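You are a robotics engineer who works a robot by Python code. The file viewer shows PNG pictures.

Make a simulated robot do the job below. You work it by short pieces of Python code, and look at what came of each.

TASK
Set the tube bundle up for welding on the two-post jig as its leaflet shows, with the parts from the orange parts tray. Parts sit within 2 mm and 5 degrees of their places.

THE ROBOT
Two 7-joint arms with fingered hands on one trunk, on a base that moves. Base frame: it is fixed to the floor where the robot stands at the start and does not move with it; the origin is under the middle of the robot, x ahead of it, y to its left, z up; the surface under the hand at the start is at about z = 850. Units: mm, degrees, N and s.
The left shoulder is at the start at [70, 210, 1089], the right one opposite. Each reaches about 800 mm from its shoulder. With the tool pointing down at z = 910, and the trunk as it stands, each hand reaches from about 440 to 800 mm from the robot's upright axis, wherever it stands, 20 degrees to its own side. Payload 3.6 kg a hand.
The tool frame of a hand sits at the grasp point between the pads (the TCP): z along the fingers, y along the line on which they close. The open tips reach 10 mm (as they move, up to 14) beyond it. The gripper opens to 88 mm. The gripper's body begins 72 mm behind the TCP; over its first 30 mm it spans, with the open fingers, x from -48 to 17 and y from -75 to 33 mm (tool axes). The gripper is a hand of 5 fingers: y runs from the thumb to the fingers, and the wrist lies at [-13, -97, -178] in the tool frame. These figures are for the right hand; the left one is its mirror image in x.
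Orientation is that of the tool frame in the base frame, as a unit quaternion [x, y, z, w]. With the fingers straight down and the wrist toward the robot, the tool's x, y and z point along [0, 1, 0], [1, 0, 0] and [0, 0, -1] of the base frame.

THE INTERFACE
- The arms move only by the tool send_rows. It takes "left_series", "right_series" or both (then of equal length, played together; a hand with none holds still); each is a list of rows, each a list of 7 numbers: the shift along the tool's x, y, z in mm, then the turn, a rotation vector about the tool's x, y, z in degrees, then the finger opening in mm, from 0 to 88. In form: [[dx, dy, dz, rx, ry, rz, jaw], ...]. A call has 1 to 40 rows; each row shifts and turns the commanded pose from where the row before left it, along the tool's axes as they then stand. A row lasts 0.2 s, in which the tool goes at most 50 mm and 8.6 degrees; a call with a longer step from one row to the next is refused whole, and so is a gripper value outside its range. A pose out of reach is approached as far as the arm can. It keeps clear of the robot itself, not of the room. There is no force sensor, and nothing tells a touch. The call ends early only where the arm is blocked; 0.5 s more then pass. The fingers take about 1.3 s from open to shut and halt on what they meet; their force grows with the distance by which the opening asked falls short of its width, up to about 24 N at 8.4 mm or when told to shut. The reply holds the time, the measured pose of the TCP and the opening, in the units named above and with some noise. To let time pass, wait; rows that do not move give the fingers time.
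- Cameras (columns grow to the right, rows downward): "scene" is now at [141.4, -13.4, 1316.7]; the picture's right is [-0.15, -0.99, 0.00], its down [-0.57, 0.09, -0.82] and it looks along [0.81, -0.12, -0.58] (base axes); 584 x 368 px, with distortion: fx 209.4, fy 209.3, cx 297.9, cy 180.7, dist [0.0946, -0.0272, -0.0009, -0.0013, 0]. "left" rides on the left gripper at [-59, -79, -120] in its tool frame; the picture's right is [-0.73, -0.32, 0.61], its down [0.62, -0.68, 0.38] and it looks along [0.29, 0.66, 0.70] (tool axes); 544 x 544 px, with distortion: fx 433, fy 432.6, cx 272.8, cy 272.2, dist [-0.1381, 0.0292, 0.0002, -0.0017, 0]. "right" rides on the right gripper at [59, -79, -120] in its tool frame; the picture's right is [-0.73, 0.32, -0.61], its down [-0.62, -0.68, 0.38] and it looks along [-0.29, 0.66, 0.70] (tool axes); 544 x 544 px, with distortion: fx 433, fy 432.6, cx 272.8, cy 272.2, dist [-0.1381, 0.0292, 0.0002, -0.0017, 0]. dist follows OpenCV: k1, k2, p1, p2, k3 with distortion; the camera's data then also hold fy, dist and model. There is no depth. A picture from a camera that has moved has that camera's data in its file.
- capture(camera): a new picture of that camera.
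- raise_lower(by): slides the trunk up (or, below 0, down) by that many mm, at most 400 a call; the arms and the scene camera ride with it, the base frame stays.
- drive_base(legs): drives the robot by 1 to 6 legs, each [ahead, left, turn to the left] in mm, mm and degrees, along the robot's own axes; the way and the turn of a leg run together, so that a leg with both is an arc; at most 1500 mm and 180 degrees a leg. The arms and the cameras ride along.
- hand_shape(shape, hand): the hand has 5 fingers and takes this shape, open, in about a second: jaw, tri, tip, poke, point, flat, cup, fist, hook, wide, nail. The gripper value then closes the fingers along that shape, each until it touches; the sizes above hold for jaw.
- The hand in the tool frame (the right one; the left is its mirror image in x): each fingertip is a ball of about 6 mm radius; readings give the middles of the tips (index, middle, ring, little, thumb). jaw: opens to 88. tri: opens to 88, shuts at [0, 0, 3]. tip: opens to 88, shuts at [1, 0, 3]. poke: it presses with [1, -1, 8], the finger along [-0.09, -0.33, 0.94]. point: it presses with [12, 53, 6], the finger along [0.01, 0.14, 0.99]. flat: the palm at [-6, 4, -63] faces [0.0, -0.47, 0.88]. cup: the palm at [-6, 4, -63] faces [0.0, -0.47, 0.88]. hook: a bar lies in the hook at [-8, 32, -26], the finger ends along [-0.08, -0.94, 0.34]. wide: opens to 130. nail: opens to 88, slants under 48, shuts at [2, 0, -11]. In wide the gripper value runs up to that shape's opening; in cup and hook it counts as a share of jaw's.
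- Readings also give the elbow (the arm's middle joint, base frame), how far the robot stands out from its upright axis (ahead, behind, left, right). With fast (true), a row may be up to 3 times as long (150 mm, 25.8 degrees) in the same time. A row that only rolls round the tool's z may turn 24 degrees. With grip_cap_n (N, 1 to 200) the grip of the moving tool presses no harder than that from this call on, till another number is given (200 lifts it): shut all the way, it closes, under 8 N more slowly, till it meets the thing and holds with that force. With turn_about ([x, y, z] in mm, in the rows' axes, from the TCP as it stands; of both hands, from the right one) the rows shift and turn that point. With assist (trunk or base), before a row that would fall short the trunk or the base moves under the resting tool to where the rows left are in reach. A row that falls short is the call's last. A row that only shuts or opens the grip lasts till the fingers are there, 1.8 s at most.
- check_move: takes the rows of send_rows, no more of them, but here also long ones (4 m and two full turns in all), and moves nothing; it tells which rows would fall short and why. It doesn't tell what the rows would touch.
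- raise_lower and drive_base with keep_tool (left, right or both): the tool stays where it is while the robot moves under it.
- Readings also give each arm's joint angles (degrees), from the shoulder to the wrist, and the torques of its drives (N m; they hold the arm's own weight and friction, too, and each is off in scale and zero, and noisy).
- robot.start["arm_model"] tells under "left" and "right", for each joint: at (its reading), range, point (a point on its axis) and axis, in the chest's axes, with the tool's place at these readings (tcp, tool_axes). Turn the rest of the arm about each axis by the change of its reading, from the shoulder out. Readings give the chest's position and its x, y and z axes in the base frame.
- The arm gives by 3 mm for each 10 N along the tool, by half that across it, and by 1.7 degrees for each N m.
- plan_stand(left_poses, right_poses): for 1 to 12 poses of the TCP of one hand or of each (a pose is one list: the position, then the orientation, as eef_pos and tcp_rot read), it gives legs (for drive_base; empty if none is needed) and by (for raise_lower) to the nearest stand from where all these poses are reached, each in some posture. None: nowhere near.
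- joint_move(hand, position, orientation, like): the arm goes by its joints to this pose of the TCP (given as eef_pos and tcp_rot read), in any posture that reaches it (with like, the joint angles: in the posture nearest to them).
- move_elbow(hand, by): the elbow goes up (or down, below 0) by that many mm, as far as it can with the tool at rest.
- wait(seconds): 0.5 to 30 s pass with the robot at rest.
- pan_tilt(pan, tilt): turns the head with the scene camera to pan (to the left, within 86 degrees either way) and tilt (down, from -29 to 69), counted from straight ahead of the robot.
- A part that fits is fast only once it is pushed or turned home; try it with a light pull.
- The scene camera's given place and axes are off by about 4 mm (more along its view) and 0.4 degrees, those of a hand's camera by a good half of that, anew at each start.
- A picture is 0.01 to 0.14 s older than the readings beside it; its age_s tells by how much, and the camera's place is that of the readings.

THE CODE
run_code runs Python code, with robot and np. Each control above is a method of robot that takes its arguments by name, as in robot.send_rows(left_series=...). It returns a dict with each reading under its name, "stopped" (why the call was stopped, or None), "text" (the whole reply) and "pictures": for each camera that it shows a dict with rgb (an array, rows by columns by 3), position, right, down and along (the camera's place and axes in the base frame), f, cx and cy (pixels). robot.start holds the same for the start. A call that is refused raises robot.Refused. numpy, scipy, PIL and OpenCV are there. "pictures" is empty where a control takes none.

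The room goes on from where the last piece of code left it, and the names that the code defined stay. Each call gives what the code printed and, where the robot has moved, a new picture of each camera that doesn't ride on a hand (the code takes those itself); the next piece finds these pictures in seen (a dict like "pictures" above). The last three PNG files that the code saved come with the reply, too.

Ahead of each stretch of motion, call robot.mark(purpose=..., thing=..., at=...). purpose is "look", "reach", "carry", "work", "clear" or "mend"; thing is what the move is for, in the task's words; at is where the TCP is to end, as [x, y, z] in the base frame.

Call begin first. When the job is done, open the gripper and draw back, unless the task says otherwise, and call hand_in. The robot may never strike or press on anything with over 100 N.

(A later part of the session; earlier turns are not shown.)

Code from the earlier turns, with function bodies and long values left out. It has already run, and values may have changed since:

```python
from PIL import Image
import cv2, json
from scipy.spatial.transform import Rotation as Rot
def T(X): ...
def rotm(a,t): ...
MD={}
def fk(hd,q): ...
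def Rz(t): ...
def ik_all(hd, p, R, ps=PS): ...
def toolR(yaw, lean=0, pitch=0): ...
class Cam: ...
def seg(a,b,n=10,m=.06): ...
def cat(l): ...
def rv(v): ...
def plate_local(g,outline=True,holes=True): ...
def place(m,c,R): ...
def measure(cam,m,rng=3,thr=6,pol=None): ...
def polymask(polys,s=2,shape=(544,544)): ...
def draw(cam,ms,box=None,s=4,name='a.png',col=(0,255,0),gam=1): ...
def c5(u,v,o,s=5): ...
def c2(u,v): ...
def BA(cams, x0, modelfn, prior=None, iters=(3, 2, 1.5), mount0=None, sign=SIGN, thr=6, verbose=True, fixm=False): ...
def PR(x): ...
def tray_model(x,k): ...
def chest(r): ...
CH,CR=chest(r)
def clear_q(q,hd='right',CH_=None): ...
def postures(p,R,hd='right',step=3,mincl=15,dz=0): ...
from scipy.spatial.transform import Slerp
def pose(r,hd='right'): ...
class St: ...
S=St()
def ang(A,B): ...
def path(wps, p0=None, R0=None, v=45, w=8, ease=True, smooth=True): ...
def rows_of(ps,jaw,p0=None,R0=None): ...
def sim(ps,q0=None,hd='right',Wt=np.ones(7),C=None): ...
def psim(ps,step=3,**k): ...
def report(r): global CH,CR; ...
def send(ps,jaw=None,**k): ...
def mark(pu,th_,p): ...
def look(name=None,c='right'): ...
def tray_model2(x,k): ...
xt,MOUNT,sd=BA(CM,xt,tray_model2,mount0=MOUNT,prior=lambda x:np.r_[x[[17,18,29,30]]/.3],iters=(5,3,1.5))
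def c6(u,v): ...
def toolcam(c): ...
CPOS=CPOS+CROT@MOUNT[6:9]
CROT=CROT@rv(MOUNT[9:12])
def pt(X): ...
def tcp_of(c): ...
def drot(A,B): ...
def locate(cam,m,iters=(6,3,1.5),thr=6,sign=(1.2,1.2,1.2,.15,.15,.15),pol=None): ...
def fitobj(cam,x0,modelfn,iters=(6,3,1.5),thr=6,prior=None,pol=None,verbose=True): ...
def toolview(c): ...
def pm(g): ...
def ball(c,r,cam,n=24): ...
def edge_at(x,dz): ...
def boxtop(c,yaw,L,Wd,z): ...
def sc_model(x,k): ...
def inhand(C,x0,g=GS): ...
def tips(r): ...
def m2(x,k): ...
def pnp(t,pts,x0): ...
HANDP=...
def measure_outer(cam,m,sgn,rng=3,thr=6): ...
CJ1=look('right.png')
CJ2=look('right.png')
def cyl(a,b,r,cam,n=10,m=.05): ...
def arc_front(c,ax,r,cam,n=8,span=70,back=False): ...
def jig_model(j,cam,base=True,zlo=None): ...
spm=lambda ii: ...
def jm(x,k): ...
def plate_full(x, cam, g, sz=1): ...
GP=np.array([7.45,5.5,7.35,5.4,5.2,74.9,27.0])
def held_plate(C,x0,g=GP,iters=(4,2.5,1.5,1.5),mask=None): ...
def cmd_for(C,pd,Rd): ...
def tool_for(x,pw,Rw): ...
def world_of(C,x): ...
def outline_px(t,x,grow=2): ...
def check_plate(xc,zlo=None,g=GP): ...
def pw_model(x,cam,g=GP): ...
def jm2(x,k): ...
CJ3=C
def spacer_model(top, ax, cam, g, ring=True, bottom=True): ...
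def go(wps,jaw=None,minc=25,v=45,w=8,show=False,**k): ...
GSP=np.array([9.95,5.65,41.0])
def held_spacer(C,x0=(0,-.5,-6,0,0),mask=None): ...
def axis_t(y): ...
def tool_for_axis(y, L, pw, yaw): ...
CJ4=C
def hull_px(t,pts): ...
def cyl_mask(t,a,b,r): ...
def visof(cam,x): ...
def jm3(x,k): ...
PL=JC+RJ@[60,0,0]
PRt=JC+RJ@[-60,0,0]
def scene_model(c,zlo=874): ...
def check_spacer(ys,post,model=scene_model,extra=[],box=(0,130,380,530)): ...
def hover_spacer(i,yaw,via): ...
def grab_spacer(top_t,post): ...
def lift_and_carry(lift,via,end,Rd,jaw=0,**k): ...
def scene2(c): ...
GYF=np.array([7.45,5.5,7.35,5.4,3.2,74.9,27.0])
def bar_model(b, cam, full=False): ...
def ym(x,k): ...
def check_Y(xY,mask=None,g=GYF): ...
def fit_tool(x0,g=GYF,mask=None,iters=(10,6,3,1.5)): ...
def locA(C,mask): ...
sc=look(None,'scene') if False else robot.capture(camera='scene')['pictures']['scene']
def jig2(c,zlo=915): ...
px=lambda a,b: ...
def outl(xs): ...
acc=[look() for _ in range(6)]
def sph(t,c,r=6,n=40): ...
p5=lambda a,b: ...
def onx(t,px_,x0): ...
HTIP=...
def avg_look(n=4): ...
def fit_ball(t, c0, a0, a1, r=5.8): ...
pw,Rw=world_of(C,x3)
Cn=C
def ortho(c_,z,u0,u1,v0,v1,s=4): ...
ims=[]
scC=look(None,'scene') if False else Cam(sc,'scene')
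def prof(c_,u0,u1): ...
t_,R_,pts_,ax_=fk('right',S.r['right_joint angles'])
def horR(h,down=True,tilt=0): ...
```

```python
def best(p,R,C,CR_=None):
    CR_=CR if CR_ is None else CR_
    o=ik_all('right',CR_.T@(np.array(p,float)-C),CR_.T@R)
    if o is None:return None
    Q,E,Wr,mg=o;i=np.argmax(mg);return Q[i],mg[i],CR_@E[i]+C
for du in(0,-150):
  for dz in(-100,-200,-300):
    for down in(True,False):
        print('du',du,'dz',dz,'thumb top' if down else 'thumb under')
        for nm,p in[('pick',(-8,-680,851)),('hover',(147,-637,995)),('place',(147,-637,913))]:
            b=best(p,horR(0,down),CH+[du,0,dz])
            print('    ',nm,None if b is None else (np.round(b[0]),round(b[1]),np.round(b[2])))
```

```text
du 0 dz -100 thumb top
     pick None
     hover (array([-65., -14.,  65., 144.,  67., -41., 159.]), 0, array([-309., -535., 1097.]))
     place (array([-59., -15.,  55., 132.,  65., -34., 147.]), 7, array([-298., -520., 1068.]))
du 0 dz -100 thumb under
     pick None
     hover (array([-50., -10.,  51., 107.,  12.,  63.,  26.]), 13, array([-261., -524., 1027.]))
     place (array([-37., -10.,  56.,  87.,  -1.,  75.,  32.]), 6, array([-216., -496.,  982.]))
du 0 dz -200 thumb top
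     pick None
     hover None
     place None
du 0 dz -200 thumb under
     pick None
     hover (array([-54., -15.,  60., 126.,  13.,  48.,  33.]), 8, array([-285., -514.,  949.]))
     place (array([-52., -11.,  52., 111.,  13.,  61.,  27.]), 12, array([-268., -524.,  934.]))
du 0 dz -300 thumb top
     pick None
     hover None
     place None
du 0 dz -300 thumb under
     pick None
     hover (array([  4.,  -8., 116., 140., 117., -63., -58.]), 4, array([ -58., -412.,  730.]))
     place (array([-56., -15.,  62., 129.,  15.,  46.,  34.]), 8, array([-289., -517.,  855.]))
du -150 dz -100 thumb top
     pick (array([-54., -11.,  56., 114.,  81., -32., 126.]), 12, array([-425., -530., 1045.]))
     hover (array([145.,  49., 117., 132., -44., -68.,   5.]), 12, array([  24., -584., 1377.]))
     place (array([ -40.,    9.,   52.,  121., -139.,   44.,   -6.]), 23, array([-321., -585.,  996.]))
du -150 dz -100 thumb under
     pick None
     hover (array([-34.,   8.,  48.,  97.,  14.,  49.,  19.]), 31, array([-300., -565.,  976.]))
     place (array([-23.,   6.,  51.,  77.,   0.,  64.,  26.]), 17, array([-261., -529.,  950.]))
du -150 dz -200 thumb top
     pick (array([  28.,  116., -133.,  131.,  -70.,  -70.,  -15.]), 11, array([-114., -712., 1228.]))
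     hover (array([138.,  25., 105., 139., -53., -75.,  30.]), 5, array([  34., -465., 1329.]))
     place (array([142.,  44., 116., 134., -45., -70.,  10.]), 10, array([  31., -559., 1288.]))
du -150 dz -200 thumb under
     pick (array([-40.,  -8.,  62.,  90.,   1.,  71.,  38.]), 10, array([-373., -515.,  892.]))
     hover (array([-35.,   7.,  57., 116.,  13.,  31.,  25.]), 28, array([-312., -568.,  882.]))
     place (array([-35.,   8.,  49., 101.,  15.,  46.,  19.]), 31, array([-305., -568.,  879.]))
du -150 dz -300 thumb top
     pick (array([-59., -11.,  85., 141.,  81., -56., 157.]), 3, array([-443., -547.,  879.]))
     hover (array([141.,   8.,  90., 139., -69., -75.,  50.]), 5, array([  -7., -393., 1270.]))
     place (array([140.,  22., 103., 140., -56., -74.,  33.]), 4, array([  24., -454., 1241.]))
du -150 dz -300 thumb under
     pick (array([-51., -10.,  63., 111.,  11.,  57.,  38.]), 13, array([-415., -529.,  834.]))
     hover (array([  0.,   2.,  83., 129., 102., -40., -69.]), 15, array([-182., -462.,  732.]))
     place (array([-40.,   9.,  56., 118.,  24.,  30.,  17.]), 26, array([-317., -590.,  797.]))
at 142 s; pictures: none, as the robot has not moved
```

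```python
pv,Rv=tcp_of(Cn);offn=pv-S.p;print('off',offn)
tipI=np.array([0.1,18.4,3.2])
h0=pw.copy();print(h0)
zt=h0[2]-3.2
def Rzt(a): return Rz(np.radians(a))
b0=np.r_[h0[:2],zt+5.6-1.2]-offn
b1=np.r_[262,-837.5,zt+5.6-1.2]-offn
R0=S.R.copy()
wps=[(b0-R0@tipI,R0)]
psA=path(wps,v=5)
psB=[]
n=12;wt=np.r_[.3,.6,np.ones(n-4),.6,.3];ss=np.cumsum(wt)/wt.sum()
for s in ss:
    R=Rzt(26*s**2)@R0;psB.append((b0+(b1-b0)*s-R@tipI,R))
psim(psA+psB,1)
for p,R in psB[::2]:
    cam=p+R@CPOS;print(np.round(cam),np.round(np.linalg.norm(cam[:2]-PRt[:2])),np.round(np.linalg.norm(cam[:2]-PL[:2])))
for yw in(40,20,0):
    psim(path([((265,-833,856),toolR(yw))],p0=psB[-1][0],R0=psB[-1][1]),100,q0=sim(psA+psB)[-1][0])
```

```text
off [-3.7 -2.9  0.8]
[ 258.13 -677.87  852.44]
0 [ 247. -668.  861.] [  81.   99. -144.   95.   38.  -23.   97.] err 0.0 cl [133. 124.] elb [  76. -710. 1319.]
1 [ 247. -673.  861.] [  81.   99. -143.   94.   39.  -22.   96.] err 0.1 cl [137. 128.] elb [  76. -710. 1319.]
2 [ 247. -683.  861.] [  80.  100. -143.   93.   40.  -20.   94.] err 0.0 cl [146. 135.] elb [  75. -710. 1320.]
3 [ 247. -700.  861.] [  77.   99. -142.   90.   44.  -16.   90.] err 0.0 cl [161. 148.] elb [  76. -710. 1322.]
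4 [ 248. -716.  861.] [  74.   99. -141.   87.   48.  -12.   85.] err 0.1 cl [174. 161.] elb [  79. -709. 1323.]
5 [ 248. -733.  861.] [  67.   97. -137.   83.   55.   -7.   78.] err 0.0 cl [187. 175.] elb [  85. -706. 1325.]
6 [ 248. -750.  861.] [  38.   94. -114.   79.   71.    0.   65.] err 0.1 cl [196. 189.] elb [ 101. -697. 1328.]
7 [ 248. -767.  861.] [ 17.  93. -98.  75.  47.   6.  89.] err 0.1 cl [206. 205.] elb [ 108. -693. 1324.]
8 [ 248. -784.  861.] [ 14.  92. -97.  70.  41.  12.  93.] err 0.0 cl [212. 221.] elb [ 109. -692. 1317.]
9 [ 248. -802.  861.] [ 13.  90. -98.  64.  38.  18.  93.] err 0.0 cl [207. 238.] elb [ 109. -690. 1308.]
10 [ 249. -819.  861.] [ 11.  88. -99.  57.  37.  24.  91.] err 0.0 cl [200. 256.] elb [ 110. -689. 1295.]
11 [ 249. -830.  861.] [  10.   86. -100.   52.   37.   28.   90.] err 0.0 cl [195. 267.] elb [ 109. -687. 1286.]
12 [ 249. -835.  861.] [   9.   85. -101.   49.   37.   31.   90.] err 0.0 cl [192. 273.] elb [ 109. -686. 1280.]
min clearance [133. 124.] max err 0.1
[ 233. -604. 1002.] 117.0 77.0
[ 232. -631. 1002.] 97.0 89.0
[ 229. -665. 1002.] 74.0 111.0
[ 223. -701. 1002.] 61.0 139.0
[ 215. -740. 1002.] 68.0 171.0
[ 208. -773. 1002.] 88.0 201.0
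0 [ 250. -835.  861.] [   8.   84. -100.   48.   41.   33.   84.] err 0.1 cl [190. 275.] elb [ 108. -686. 1276.]
6 [ 265. -833.  856.] [ -5.  67. -97.  14.  53.  67.  57.] err 12.2 cl [157. 313.] elb [  71. -666. 1182.]
min clearance [156. 275.] max err 12.2
0 [ 251. -835.  861.] [   7.   84. -100.   48.   43.   33.   83.] err 0.0 cl [191. 274.] elb [ 107. -686. 1277.]
4 [ 265. -833.  856.] [ -4.  76. -96.  35.  65.  52.  57.] err 0.0 cl [174. 293.] elb [  90. -683. 1233.]
min clearance [174. 274.] max err 0.0
0 [ 252. -835.  860.] [  7.  85. -99.  51.  46.  30.  82.] err 0.0 cl [193. 272.] elb [ 107. -687. 1281.]
3 [ 265. -833.  856.] [ -1.  83. -95.  54.  83.  37.  51.] err 0.0 cl [192. 267.] elb [ 101. -689. 1272.]
min clearance [192. 267.] max err 0.1
at 142 s; pictures: none, as the robot has not moved
```

```python
b1=np.r_[250,-837.5,zt+5.6-1.2]-offn
psB=[];n=15;wt=np.r_[.3,.6,np.ones(n-4),.6,.3];ss=np.cumsum(wt)/wt.sum()
for s in ss:
    R=Rzt(22*s**2)@R0;psB.append((b0+(b1-b0)*s-R@tipI+[14*np.sin(np.pi*s)**2*0,0,0],R))
for ln in(15,-15): print(ln,toolR(40,ln)@[-13,-97,-178])
seq=path([((253,-833,872),toolR(40,-15)),((253,-833,858),toolR(40,-15)),((253,-833,857),toolR(0)),((253,-833,875),toolR(0)),((240,-760,930),toolR(10)),((225,-680,1000),toolR(35)),((165,-635,1000),toolR(62)),((165,-635,915),toolR(62))],p0=psB[-1][0],R0=psB[-1][1],v=25,smooth=False)
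psim(psA+psB+seq,2)
```

```text
15 [ -36.62 -107.26  168.57]
-15 [-95.85 -36.68 175.3 ]
0 [ 247. -668.  861.] [  81.   99. -144.   95.   38.  -23.   97.] err 0.0 cl [133. 124.] elb [  76. -710. 1319.]
2 [ 246. -680.  861.] [  80.  100. -143.   94.   40.  -21.   95.] err 0.0 cl [143. 132.] elb [  75. -711. 1320.]
4 [ 245. -705.  861.] [  77.  100. -142.   89.   44.  -15.   89.] err 0.0 cl [165. 151.] elb [  74. -711. 1323.]
6 [ 243. -730.  861.] [  70.   98. -139.   85.   51.   -9.   82.] err 0.0 cl [186. 171.] elb [  80. -708. 1325.]
8 [ 242. -756.  861.] [  44.   95. -122.   79.   61.    1.   74.] err 0.1 cl [201. 193.] elb [  97. -699. 1328.]
10 [ 240. -782.  861.] [  29.   93. -112.   72.   47.   10.   88.] err 0.1 cl [214. 216.] elb [ 105. -695. 1321.]
12 [ 238. -809.  861.] [  26.   90. -114.   64.   44.   19.   88.] err 0.0 cl [208. 241.] elb [ 108. -691. 1309.]
14 [ 237. -830.  861.] [  23.   87. -116.   56.   45.   27.   87.] err 0.0 cl [198. 263.] elb [ 111. -688. 1293.]
16 [ 238. -834.  862.] [  21.   87. -116.   55.   51.   29.   78.] err 0.0 cl [198. 267.] elb [ 110. -688. 1291.]
18 [ 243. -834.  866.] [  17.   87. -115.   56.   66.   36.   51.] err 0.0 cl [199. 271.] elb [ 108. -689. 1291.]
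20 [ 249. -833.  869.] [  14.   85. -115.   54.   74.   45.   32.] err 0.0 cl [196. 283.] elb [ 106. -689. 1283.]
22 [ 253. -833.  866.] [  10.   81. -116.   48.   79.   55.   21.] err 0.1 cl [184. 301.] elb [ 103. -685. 1262.]
24 [ 253. -833.  858.] [  10.   81. -116.   50.   83.   51.   29.] err 0.0 cl [183. 286.] elb [ 103. -684. 1260.]
26 [ 253. -833.  857.] [  11.   82. -115.   54.   87.   45.   39.] err 0.0 cl [187. 272.] elb [ 105. -686. 1269.]
28 [ 253. -833.  865.] [  13.   85. -114.   59.   89.   40.   47.] err 0.0 cl [197. 263.] elb [ 106. -689. 1285.]
30 [ 247. -802.  899.] [  17.   96. -110.   74.   87.   36.   37.] err 0.0 cl [225. 234.] elb [  99. -698. 1337.]
32 [ 240. -763.  928.] [  18.  104. -107.   87.   86.   33.   27.] err 0.0 cl [240. 201.] elb [  87. -702. 1378.]
34 [ 234. -726.  960.] [  17.  111. -102.   96.   76.   32.   25.] err 0.0 cl [233. 182.] elb [  77. -700. 1413.]
36 [ 227. -689.  992.] [ 14. 117. -96. 104.  65.  32.  25.] err 0.1 cl [219. 169.] elb [  71. -691. 1445.]
38 [ 198. -660. 1000.] [ 11. 119. -95. 108.  55.  35.  21.] err 0.0 cl [211. 147.] elb [  72. -685. 1457.]
40 [ 165. -635.  997.] [  9. 119. -94. 112.  46.  37.  14.] err 0.0 cl [200. 103.] elb [  77. -682. 1459.]
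42 [ 165. -635.  947.] [ 12. 110. -97. 106.  49.  36.  10.] err 0.0 cl [192. 118.] elb [  87. -695. 1413.]
44 [ 165. -635.  915.] [ 13. 104. -99. 101.  52.  36.   7.] err 0.1 cl [189. 126.] elb [  94. -698. 1382.]
min clearance [133. 103.] max err 0.1
at 142 s; pictures: none, as the robot has not moved
```

```python
mark('mend','yellow baffle',psB[-1][0])
r=send(psA+psB[:7])
C=avg_look();x4,t=held_plate(C,[0,21,5,-17.3,0,-2],GYF,iters=(12,8,4,2.5,1.5),mask=[HTIP]);print(r['right_fingertips'][0])
pw,Rw=world_of(C,x4);print(pw,drot(Rw,toolR(0)))
_=draw(t,[plate_full(x4,t,GYF)],None,2,'a.png',gam=.7)
```

```text
t 144.4 stop None tcp [ 239.12 -743.26  866.4 ] d [-3.25 -0.04  4.99] dR [ 0.2 -0.4 -0.1] open 21.1
 q [55.5, 97.2, -129.6, 82.5, 40.3, -2.7, 94.5] elb [  86.75 -702.15 1332.2 ] cl [196. 180.] chest [-225.93 -286.98 1337.4 ] tq [-1.55, 6.34, -0.19, -1.93, -0.09, -0.44, -0.02]
["right joints allow a turn about the tool's z of: [120.0, -70.0]"]
fit n 149 / 334 med 0.2 x [  2.53  17.     8.28 -17.3   -0.36   1.57] sd [0.03 0.05 0.07 0.17 0.08 0.05]
[-0.1, 16.5, 3.8]
[ 252.06 -745.27  851.87] [ -0.2   -0.03 -20.89]
at 144 s; pictures: scene, a.png
```

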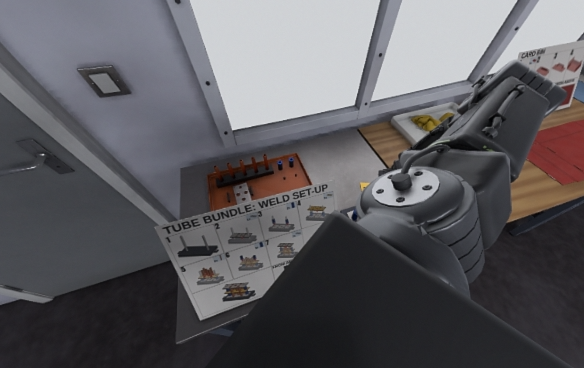

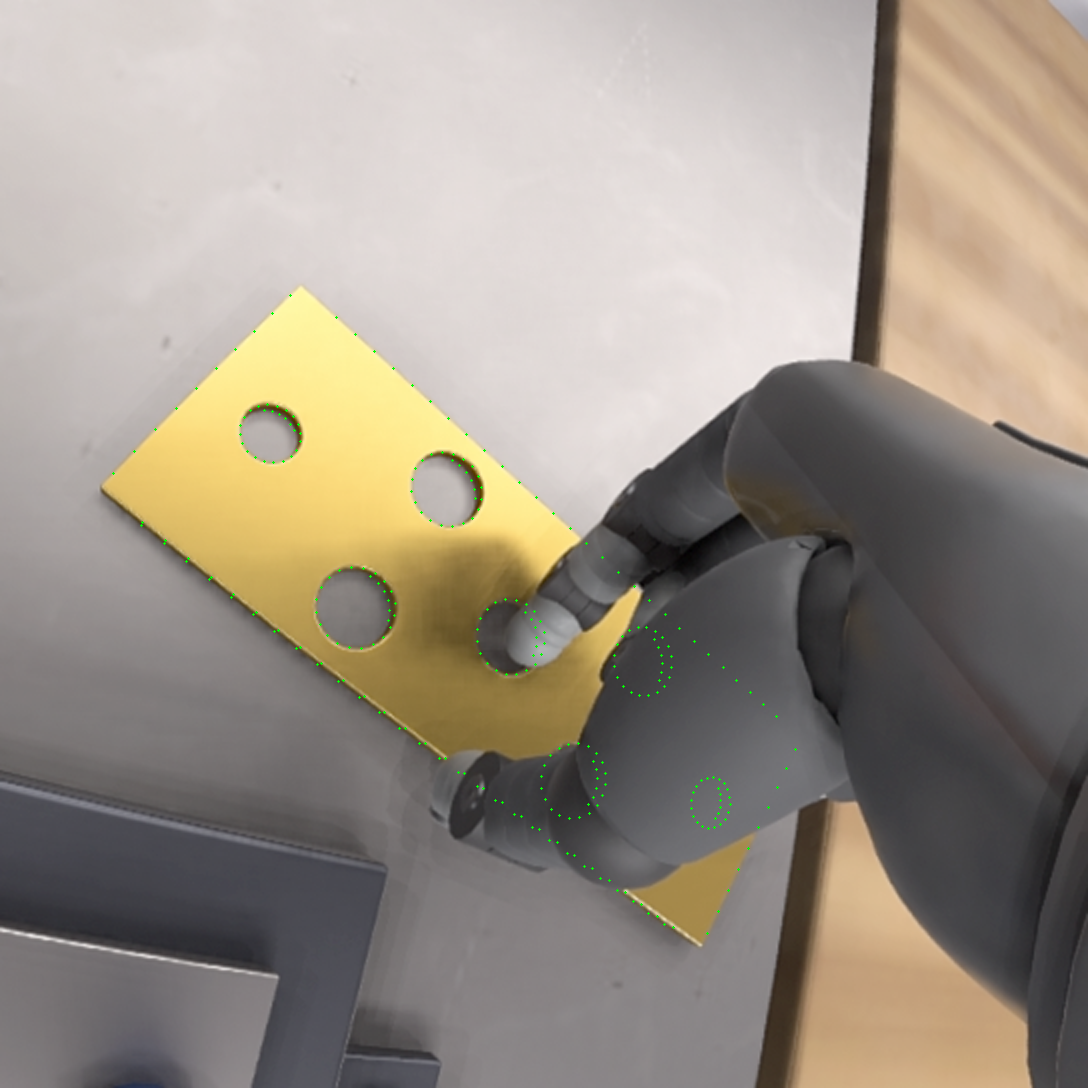

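```python
print(MOUNT,CPOS,CROT)
for k in('ys','ys1','ys2','y1','y2','xB','xh','xcB'):
    if k in globals():print(k,globals()[k])
print(GSP)
t=toolview(CJ2);t.mask=polymask([HANDP]);t.vis=[0,1,0,0]
xB=fitobj(t,[0,2,-2,0,-4,0],lambda y:plate_full(y,t,GP),iters=(10,6,4,2.5,1.5));print(tips(CJ2.r))
print(tips(CJ4.r))
```

```text
[ 0.57  0.84  1.81 -0.06  0.22  0.15  1.29  0.62 -2.33  0.14  0.04 -0.02] [  58.35  -81.04 -121.77] [[-0.73 -0.62 -0.29]
 [ 0.32 -0.68  0.66]
 [-0.61  0.38  0.69]]
ys [ 2.37  1.29 -7.   -2.93 -0.25]
xB [ 298.21 -381.96  872.29    0.      0.     93.39]
[ 9.95  5.65 41.  ]
fit n 76 / 334 med 0.52 x [ 2.16  2.29 -2.29 -0.45 -4.67  0.91] sd [0.04 0.08 0.11 0.22 0.14 0.08]
[[7.1, 33.0, 4.1], [-7.2, 33.4, 2.7], [1.8, -28.0, 3.2]]
[[6.8, 10.4, 3.6], [-8.4, 8.6, 2.7], [0.2, -14.7, 3.9]]
at 144 s; pictures: none, as the robot has not moved
```

```python
ps=[(p+[0,0,2.3],R) for p,R in psB[7:]]
# gentle restart
ps=[((S.p+ps[0][0])/2+[0,0,1.1],Slerp([0,1],Rot.from_matrix([S.R,ps[0][1]]))(.5).as_matrix())]+ps
r=send(ps)
C=avg_look();x4,t=held_plate(C,[2.5,17,8,-17.3,0,18],GYF,iters=(14,8,4,2.5,1.5),mask=[HTIP]);print(r['right_fingertips'][0])
pw,Rw=world_of(C,x4);print(pw,drot(Rw,toolR(0)))
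_=draw(t,[plate_full(x4,t,GYF)],None,2,'a.png',gam=.7)
```

```text
t 146.8 stop None tcp [ 234.41 -836.16  866.3 ] d [-2.7  -1.98  2.59] dR [-0.1  0.   0. ] open 22.6
 q [36.7, 86.4, -133.5, 54.6, 50.0, 29.7, 83.6] elb [ 112.05 -682.83 1292.7 ] cl [198. 269.] chest [-224.7  -289.07 1338.  ] tq [-1.39, 8.9, -0.55, -2.73, 0.15, -0.12, -0.11]
["right joints allow a turn about the tool's z of: [20.0, -20.0]"]
fit n 120 / 334 med 0.23 x [  2.63  18.98   7.45 -16.15   5.98  20.94] sd [0.04 0.07 0.09 0.15 0.09 0.06]
[0.1, 17.7, 3.9]
[ 250.36 -832.82  852.67] [  0.07   0.16 -22.79]
at 147 s; pictures: scene, a.png
```

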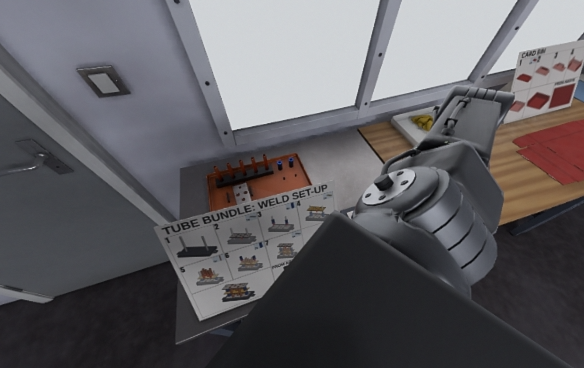

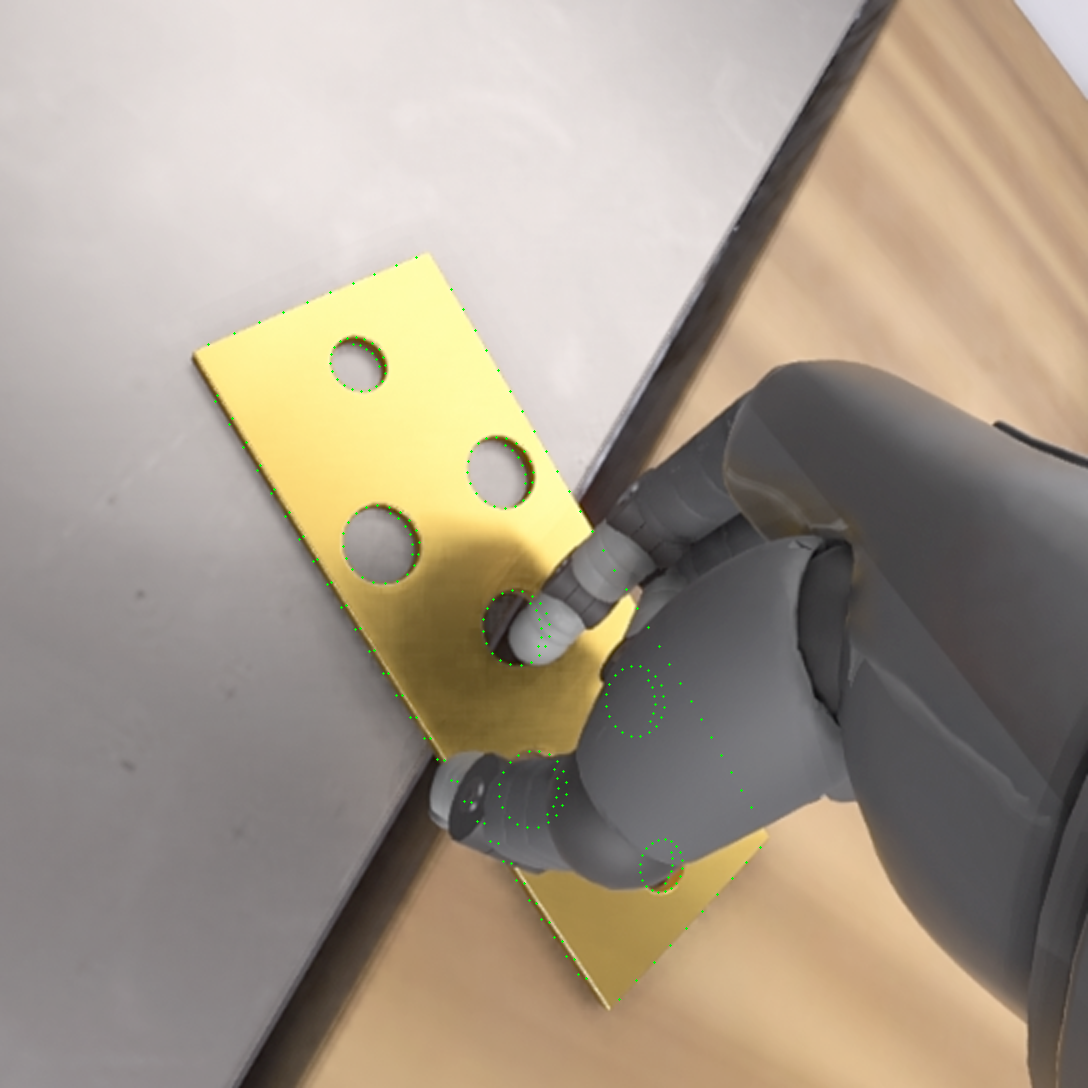

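```python
zt=pw[2]-3.2
im=ortho(C,zt,140,400,-865,-805,5);im=(255*(im/255.)**.55).astype('u1').copy()
for k in range(0,60,5): cv2.line(im,(k*5,0),(k*5,12+12*(k%10==0)),(0,255,0),1)
Image.fromarray(cv2.resize(im,None,fx=1.3,fy=1.3)).save('a.png')
def prof(c_,u0,u1,z):
    im=ortho(c_,z,u0,u1,-848,-824,2).astype(float).mean(0);return np.round(im[:,0]).astype(int)
print(np.arange(-824,-848,-.5))
for a,b in[(170,190),(195,205),(290,310),(330,360)]:print(a,prof(C,a,b,zt))
pv,Rv=tcp_of(C);print(C.pos,'ball',pv+Rv@r['right_fingertips'][0],'hole',pw)
```

```text
[-824.  -824.5 -825.  -825.5 -826.  -826.5 -827.  -827.5 -828.  -828.5 -829.  -829.5 -830.  -830.5 -831.  -831.5 -832.  -832.5 -833.  -833.5 -834.  -834.5 -835.  -835.5
 -836.  -836.5 -837.  -837.5 -838.  -838.5 -839.  -839.5 -840.  -840.5 -841.  -841.5 -842.  -842.5 -843.  -843.5 -844.  -844.5 -845.  -845.5 -846.  -846.5 -847.  -847.5]
170 [101 102 102 102 102 102 102 102 102 102 102 102 101  96  95  77  59  42  17  20  21  22  23  25  28  31  34  36  39  42  44  47  49  52  57  69  88  94 116 131 137 150
 160 163 165 166 166 166]
195 [ 99 100 100 100 101 101 102 102 102 103 102 104 106  99  92  65  56  29  16  19  20  21  22  25  28  30  33  35  37  39  41  44  46  48  50  63  79  93 112 121 127 138
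 142 144 145 146 146 147]
290 [214 214 214 214 214 214 213 213 214 213 196 156 132 133 148 108  42  31  35  35  36  36  36  37  39  40  41  41  42  43  43  47  54  62  74  83  90  90  88  90  85  76
  66  55  47  45  45  46]
330 [221 221 221 221 222 222 222 223 223 211 174 144 122 111  93  48  28  31  33  34  34  35  35  35  38  41  44  47  49  52  54  57  64  79  94 123 149 158 170 186 192 195
 195 196 196 196 196 196]
[ 195.3  -776.02 1006.12] ball [ 250.12 -835.37  856.43] hole [ 250.36 -832.82  852.67]
at 147 s; pictures: a.png
```

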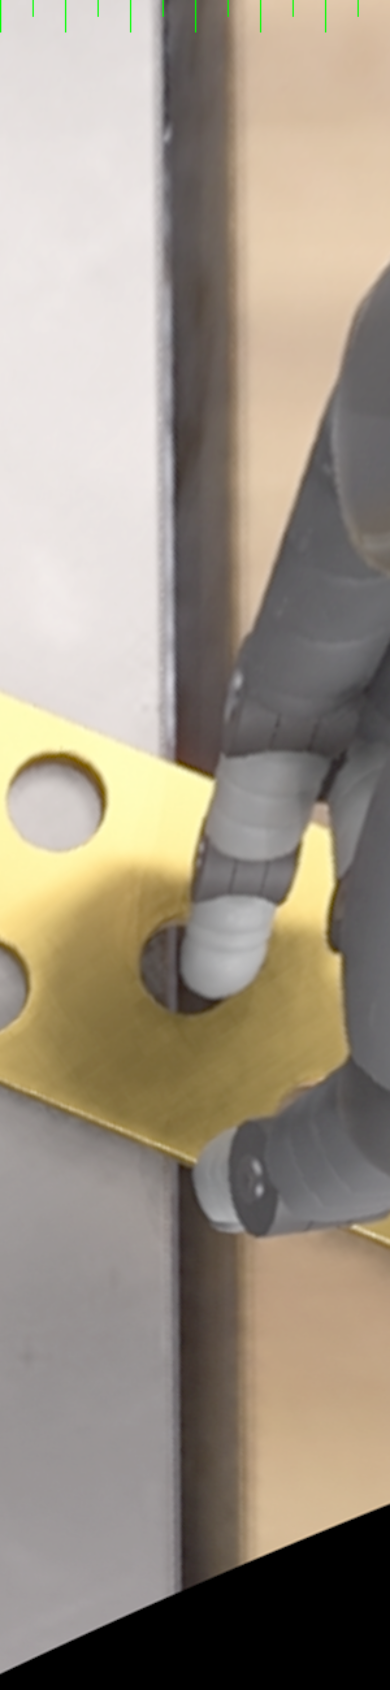

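```python
p0=S.p.copy();R=S.R.copy()
ps=[(p0+[0,-2.2,.3],R),(p0+[0,-4.5,.5],R),(p0+[0,-4.5,.5],R),(p0+[0,-4.5,.5],R),(p0+[0,-2.3,.8],R),(p0+[0,-1.6,-1],R),(p0+[0,-1.6,-3],R)]
r=send(ps)
C=avg_look();x4,t=held_plate(C,x4+[-2.5,0,-2.5,0,0,0],GYF,iters=(8,4,2.5,1.5),mask=[HTIP]);print(r['right_fingertips'][0])
pw,Rw=world_of(C,x4);pv,Rv=tcp_of(C);print(pw,drot(Rw,toolR(0)),'ball',pv+Rv@r['right_fingertips'][0])
_=draw(t,[plate_full(x4,t,GYF)],(160,230,360,450),6,'a.png',gam=.7)
```

```text
t 148.8 stop None tcp [ 234.62 -838.7   863.8 ] d [-2.49 -2.91  3.09] dR [-0.3 -0.1 -0.2] open 24.4
 q [35.5, 85.4, -133.6, 53.3, 51.5, 30.4, 83.5] elb [ 113.1  -681.89 1291.4 ] cl [195. 271.] chest [-225.   -288.82 1338.1 ] tq [-0.77, 7.73, -0.85, -0.45, -0.27, 0.04, 0.01]
["right joints allow a turn about the tool's z of: [20.0, -20.0]"]
fit n 117 / 334 med 0.21 x [  0.59  17.81   6.05 -16.04   5.99  20.52] sd [0.04 0.08 0.09 0.14 0.09 0.06]
[0.3, 16.9, 3.6]
[ 249.66 -837.5   851.45] [ -0.     0.27 -22.68] ball [ 249.51 -837.79  854.07]
at 149 s; pictures: scene, a.png
```

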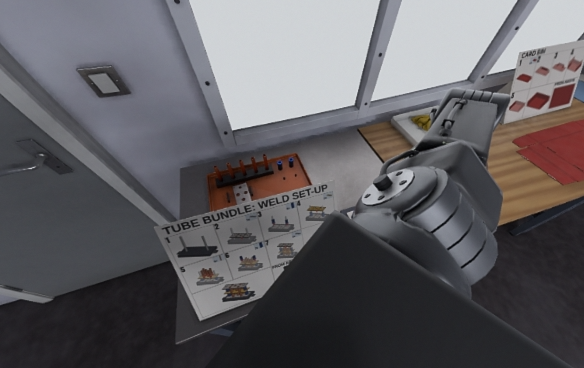

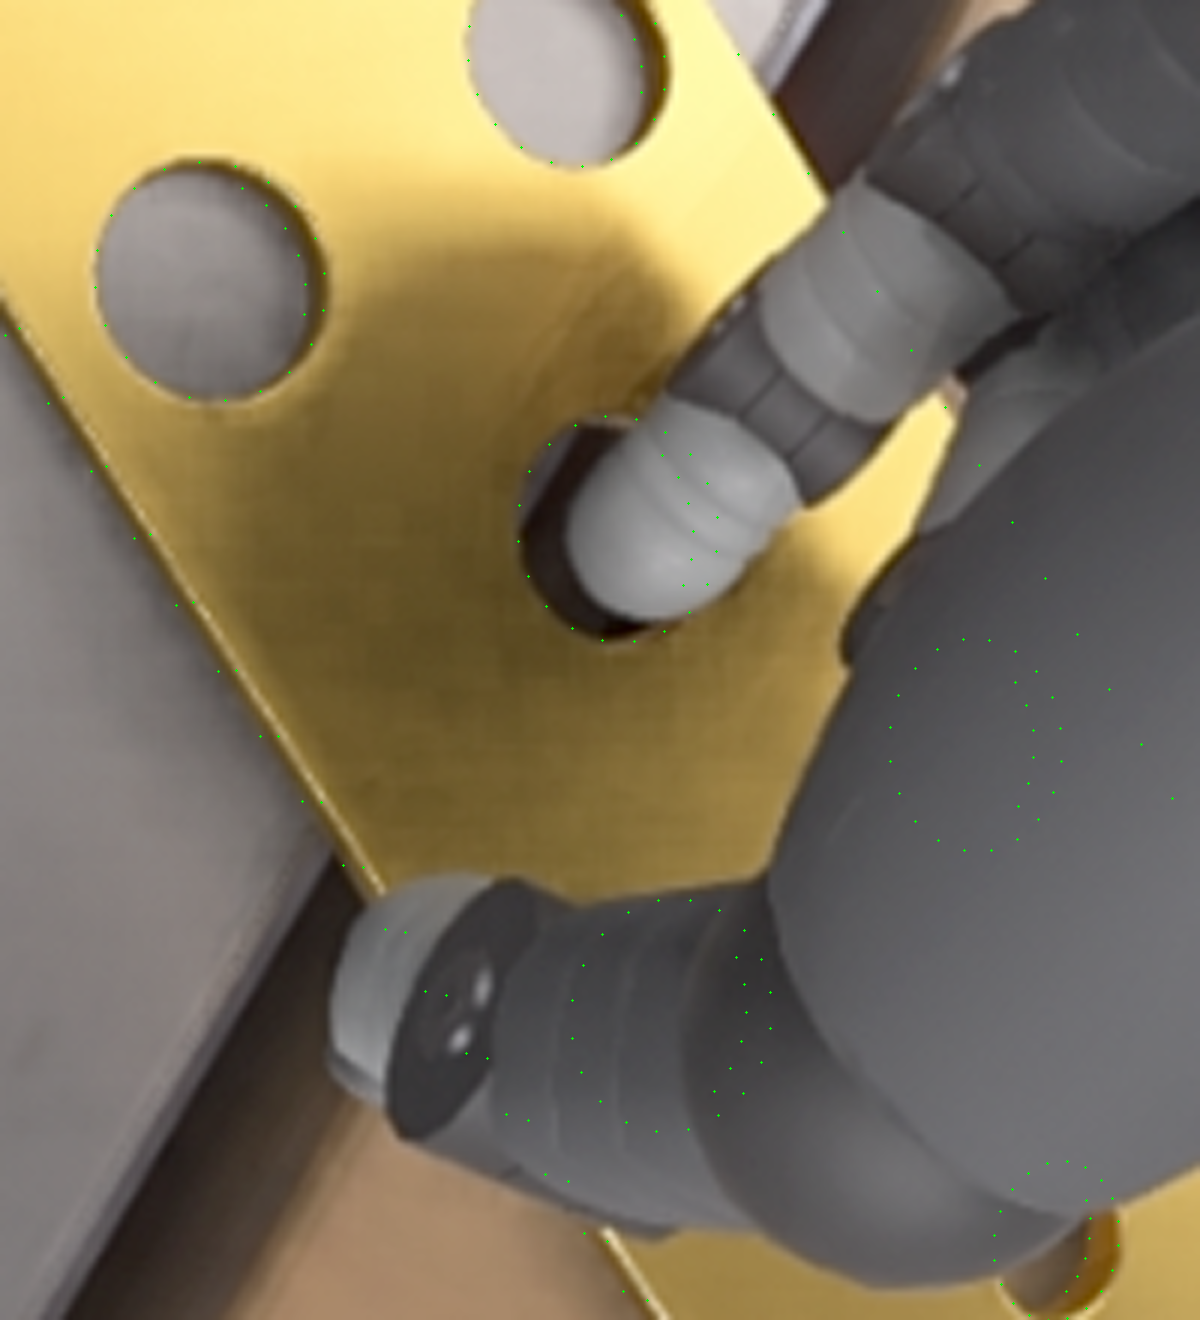

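```python
print(T([0,0,0]),T([1000,0,0])-T([0,0,0]))
c0=Cam(robot.start['pictures']['scene'],'scene')
im=ortho(c0,849.5,-300,650,-1300,200,1);im=(255*(im/255.)**.7).astype('u1').copy()
for u in(0,):cv2.line(im,(0,650-u),(30,650-u),(0,255,0),1)
for v in(0,-637,-837):cv2.line(im,(200-v,900),(200-v,950),(0,255,0),1)
Image.fromarray(im).save('a.png')
Image.fromarray(cv2.resize(c0.rgb,None,fx=3,fy=3,interpolation=cv2.INTER_CUBIC)).save('b.png')
```

```text
[-165.31  235.51    0.  ] [ 762.67 -646.79    0.  ]
at 149 s; pictures: a.png, b.png
```

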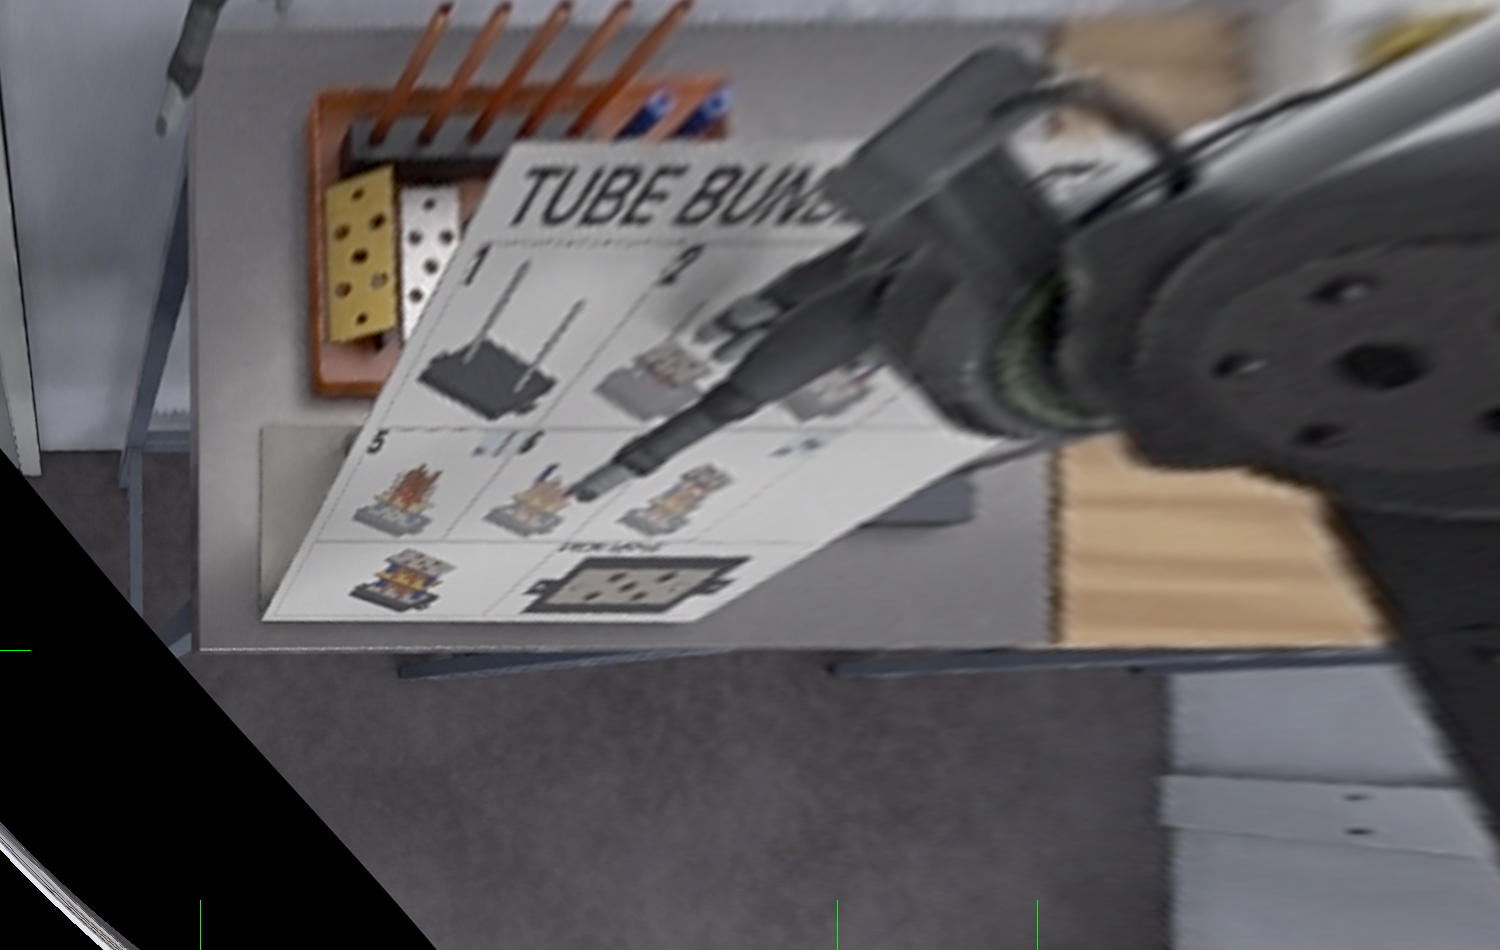

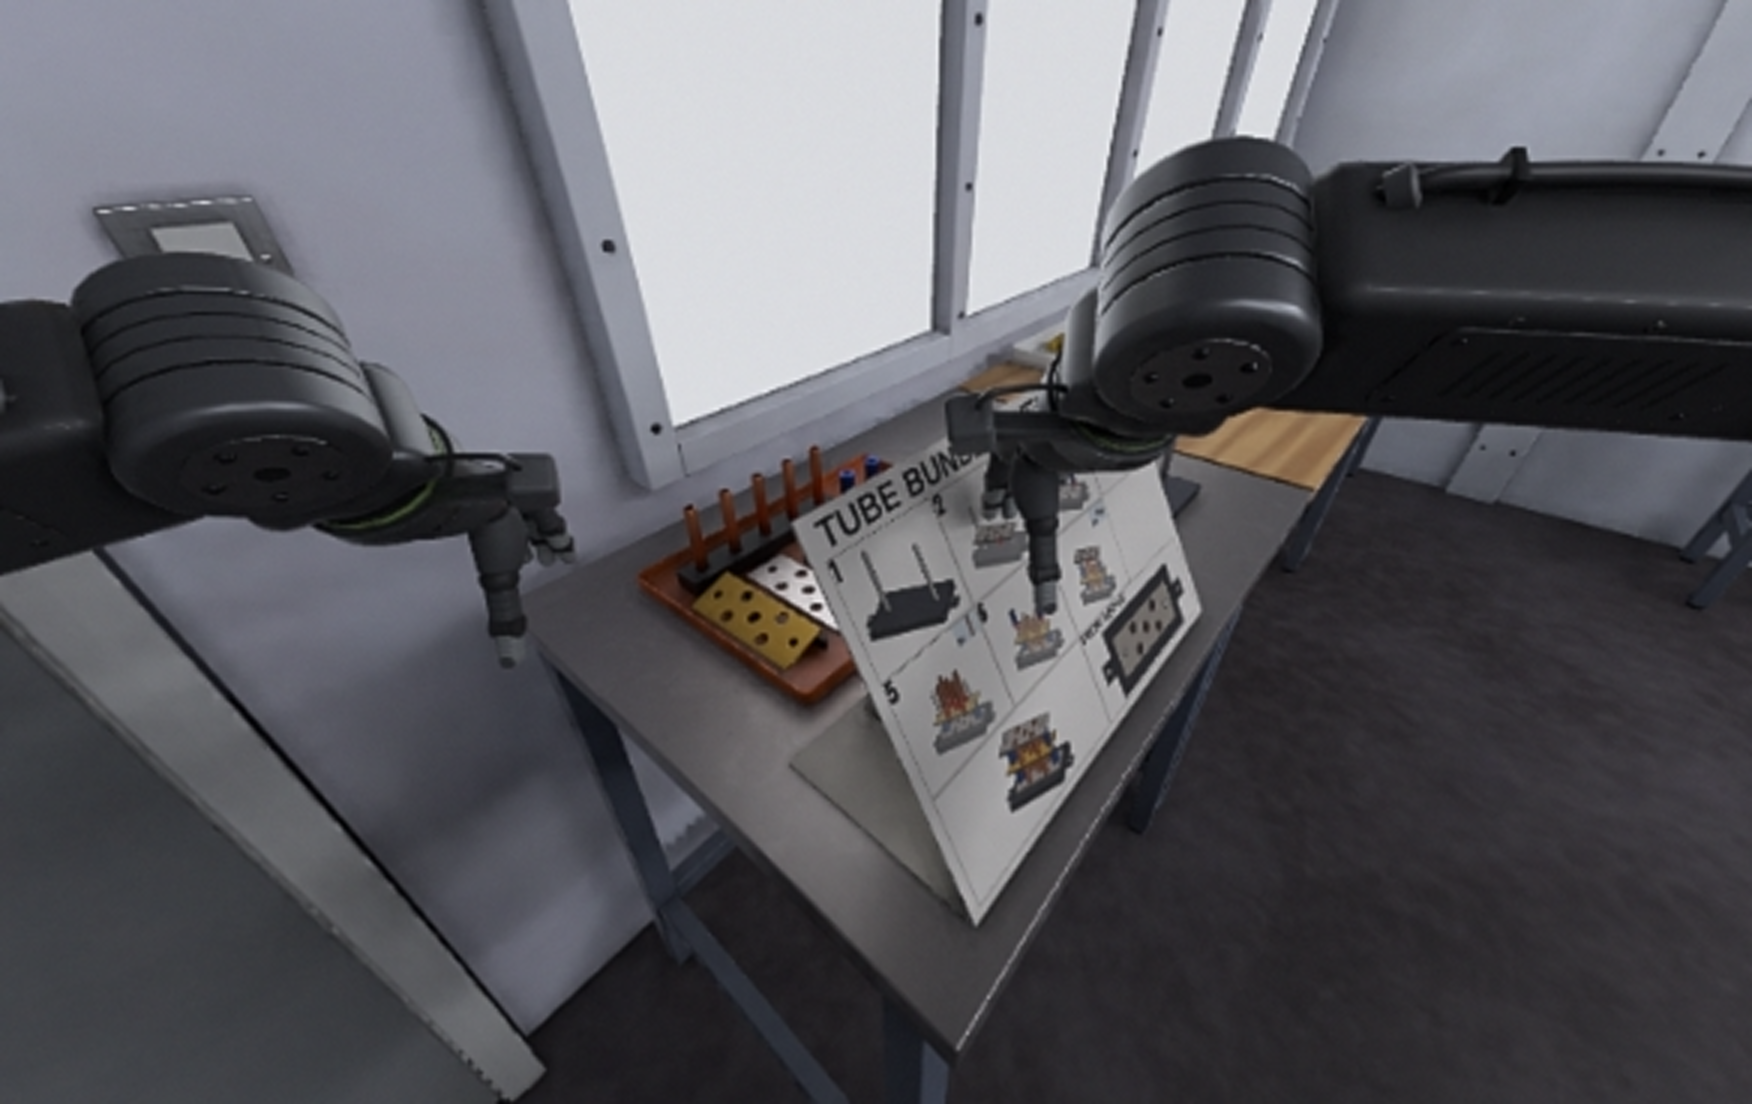

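```python
def mgq(q): rg=MD['right']['rng'];return np.minimum(q-rg[:,0],rg[:,1]-q).min()
out=[]
for d in(200,300,400,500):
  for dz in(0,-100,-200):
    Cc_=CH-CR[:,0]*d*[1,1,0]+[0,0,dz]
    for hp in(0,-23):
        Rp=horR(hp);Rq=horR(hp+23);pp=np.array([-8,-837,851.])
        o=ik_all('right',CR.T@(pp-Cc_),CR.T@Rp)
        if o is None:continue
        Q,E,Wr,mg=o;bb=None
        ps=path([(pp+[0,0,30],Rp),((70,-740,995),horR(hp+12)),((147,-640,995),Rq),((147,-640,913),Rq),((100,-655,915),Rq)],p0=pp,R0=Rp,v=45,smooth=False)
        idx=np.argsort(-mg)[:24:4]
        for i in idx:
            o2=sim(ps,q0=Q[i],C=Cc_);sc_=min(min(mgq(a[0]) for a in o2),mg[i])-max(a[1] for a in o2)
            if bb is None or sc_>bb[0]:bb=(sc_,Q[i],o2[-3][0],np.min([a[2] for a in o2],0))
        print(d,dz,hp,round(bb[0]),np.round(bb[1]),np.round(bb[2]),np.round(bb[3]))
```

```text
200 0 0 16 [-30.  -5.  72.  83.  86. -46.  99.] [-23.   1.  49. 104.  58. -50. 127.] [193. 124.]
200 0 -23 7 [ -48.    2.   40.   94.   -7.   -8. -134.] [ -39.   20.   20.  111.   -5.  -32. -137.] [142.  91.]
200 -100 0 11 [-36.  -9.  76. 105.  77. -53. 120.] [-28.   6.  51. 122.  54. -60. 146.] [193. 124.]
200 -100 -23 1 [ -41.  -13.   62.  116. -140.   32.  -12.] [ -26.   -1.   42.  129. -161.   55.   -2.] [142.  91.]
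200 -200 0 3 [ -54.   -5.   74.  121. -100.   48.  -40.] [ -51.   29.   54.  134. -122.   50.   -2.] [193. 124.]
200 -200 -23 -31 [ -46.  -12.   70.  132. -139.   47.   -1.] [ -32.   17.   44.  143. -157.   71.   19.] [142.  91.]
300 0 0 25 [ -39.    8.   43.   88. -100.   19.  -55.] [ -18.   17.   30.   95. -133.   38.  -30.] [193. 124.]
300 0 -23 22 [ -38.    7.   34.   95.  -18.  -21. -125.] [ -20.   27.   10.  100.   -7.  -40. -133.] [142.  91.]
300 -100 0 14 [ -44.    4.   53.  109. -121.   33.  -29.] [ -23.   25.   33.  113. -138.   50.  -11.] [193. 124.]
300 -100 -23 8 [ -43.    3.   43.  117.    3.  -36. -145.] [ -21.   27.   20.  118.    5.  -56. -145.] [142.  91.]
300 -200 0 7 [  36.  119. -116.  125.  -56.  -47.  -20.] [ -4. 117. -47. 124. -29. -29. -38.] [193. 124.]
300 -200 -23 -4 [-10. 113. -75. 133. -22. -70. -14.] [-35. 136. -24. 130.  -2. -53. -20.] [142.  91.]
400 0 0 36 [-27.  69. -39.  86. -50. -41. -32.] [   8.   61.  -39.   80.   -1.  -16. -106.] [193. 124.]
400 0 -23 25 [ -22.    8.   32.   89.  -19.  -29. -132.] [   1.   22.    8.   83.   -6.  -40. -145.] [142.  91.]
400 -100 0 23 [  39.   94. -112.  107.  -39.  -50.  -28.] [ 32.  80. -67.  97.   4. -24. -92.] [193. 124.]
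400 -100 -23 14 [-47.  49.  13. 111. -14. -56. -84.] [   5.   59.  -23.  100.    6.  -55. -107.] [142.  91.]
400 -200 0 15 [ 26. 111. -92. 123. -33. -44. -34.] [-30. 111.  -9. 108.  -1. -23. -62.] [193. 124.]
400 -200 -23 11 [  65.  106. -114.  127.   -2.  -64.  -56.] [ 67.  82. -88. 112.  22. -58. -91.] [142.  91.]
500 0 0 40 [-14.  58. -28.  77. -34. -28. -63.] [  36.   49.  -59.   53.   27.  -10. -132.] [193. 124.]
500 0 -23 24 [  -9.   20.   17.   77.  -26.  -37. -116.] [  24.   24.   -5.   55.   -9.  -34. -137.] [142.  91.]
500 -100 0 19 [ -36.   52.   10.   99.   -2.  -32. -108.] [  24.   54.  -30.   75.   38.  -31. -153.] [193. 124.]
500 -100 -23 18 [  51.   78. -103.   99.    2.  -62.  -48.] [ 64.  58. -93.  76.  18. -45. -86.] [142.  91.]
500 -200 0 21 [ 28. 101. -77. 114.  -9. -40. -57.] [  31.   64.  -32.   87.   44.  -41. -150.] [193. 124.]
500 -200 -23 6 [ 87.  -8. 126. 115.  -4. -48.  79.] [ 99. -12. 126.  88. -30. -30.  85.] [142.  91.]
at 149 s; pictures: none, as the robot has not moved
```

```python
p0=S.p+[0,0,2.0];R=S.R.copy()
end=p0+[-205,1.0,0]
n=15;wt=np.r_[.25,.6,np.ones(n-4),.6,.3];ss=np.cumsum(wt)/wt.sum()
ps=[(p0+(end-p0)*s,R) for s in ss]
psim(ps,2)
mark('mend','yellow baffle',end+[-35,0,0])
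r=send(ps)
C=avg_look();x4,t=held_plate(C,x4+[0,2.5,1,0,0,0],GYF,iters=(14,8,4,2.5,1.5),mask=[HTIP]);print(r['right_fingertips'][0])
pw,Rw=world_of(C,x4);pv,Rv=tcp_of(C);print(pw,drot(Rw,toolR(0)),'ball',pv+Rv@r['right_fingertips'][0])
_=draw(t,[plate_full(x4,t,GYF)],None,2,'a.png',gam=.7)
```

```text
0 [ 233. -836.  863.] [  36.   86. -133.   54.   51.   30.   83.] err 0.0 cl [195. 268.] elb [ 114. -684. 1290.]
2 [ 207. -836.  863.] [  34.   88. -133.   59.   58.   29.   75.] err 0.1 cl [203. 263.] elb [ 108. -689. 1300.]
4 [ 175. -835.  863.] [  32.   90. -134.   65.   68.   31.   64.] err 0.1 cl [210. 260.] elb [ 102. -694. 1308.]
6 [ 143. -835.  863.] [  29.   90. -136.   69.   77.   34.   54.] err 0.0 cl [214. 259.] elb [  99. -696. 1312.]
8 [ 111. -835.  863.] [  27.   90. -139.   73.   85.   38.   47.] err 0.0 cl [214. 261.] elb [  97. -697. 1311.]
10 [  79. -835.  863.] [  24.   89. -142.   75.   92.   44.   41.] err 0.0 cl [211. 265.] elb [  97. -696. 1305.]
12 [  47. -835.  863.] [  20.   86. -145.   77.   98.   50.   37.] err 0.0 cl [205. 272.] elb [  98. -695. 1294.]
14 [  32. -835.  863.] [  17.   85. -146.   78.  101.   53.   36.] err 0.1 cl [202. 276.] elb [  97. -694. 1288.]
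min clearance [195. 259.] max err 0.1
t 152.4 stop None tcp [  29.35 -837.7   864.7 ] d [-2.76 -2.91  1.99] dR [-0.3  0.2  0. ] open 24.4
 q [-3.5, 85.9, -122.9, 77.6, 98.9, 51.6, 35.4] elb [  87.96 -698.85 1296.5 ] cl [209. 281.] chest [-224.66 -289.5  1339.1 ] tq [-5.43, 9.13, -2.68, 0.3, 0.0, 0.1, -0.01]
["right joints allow a turn about the tool's z of: [50.0, -60.0]"]
fit n 90 / 334 med 0.13 x [  1.44  23.44   5.39 -16.79   5.04  17.93] sd [0.04 0.08 0.09 0.14 0.1  0.07]
[0.4, 18.2, 3.7]
[  50.18 -835.5   852.5 ] [ -0.32  -0.08 -19.96] ball [  45.65 -836.38  855.69]
at 152 s; pictures: scene, a.png
```

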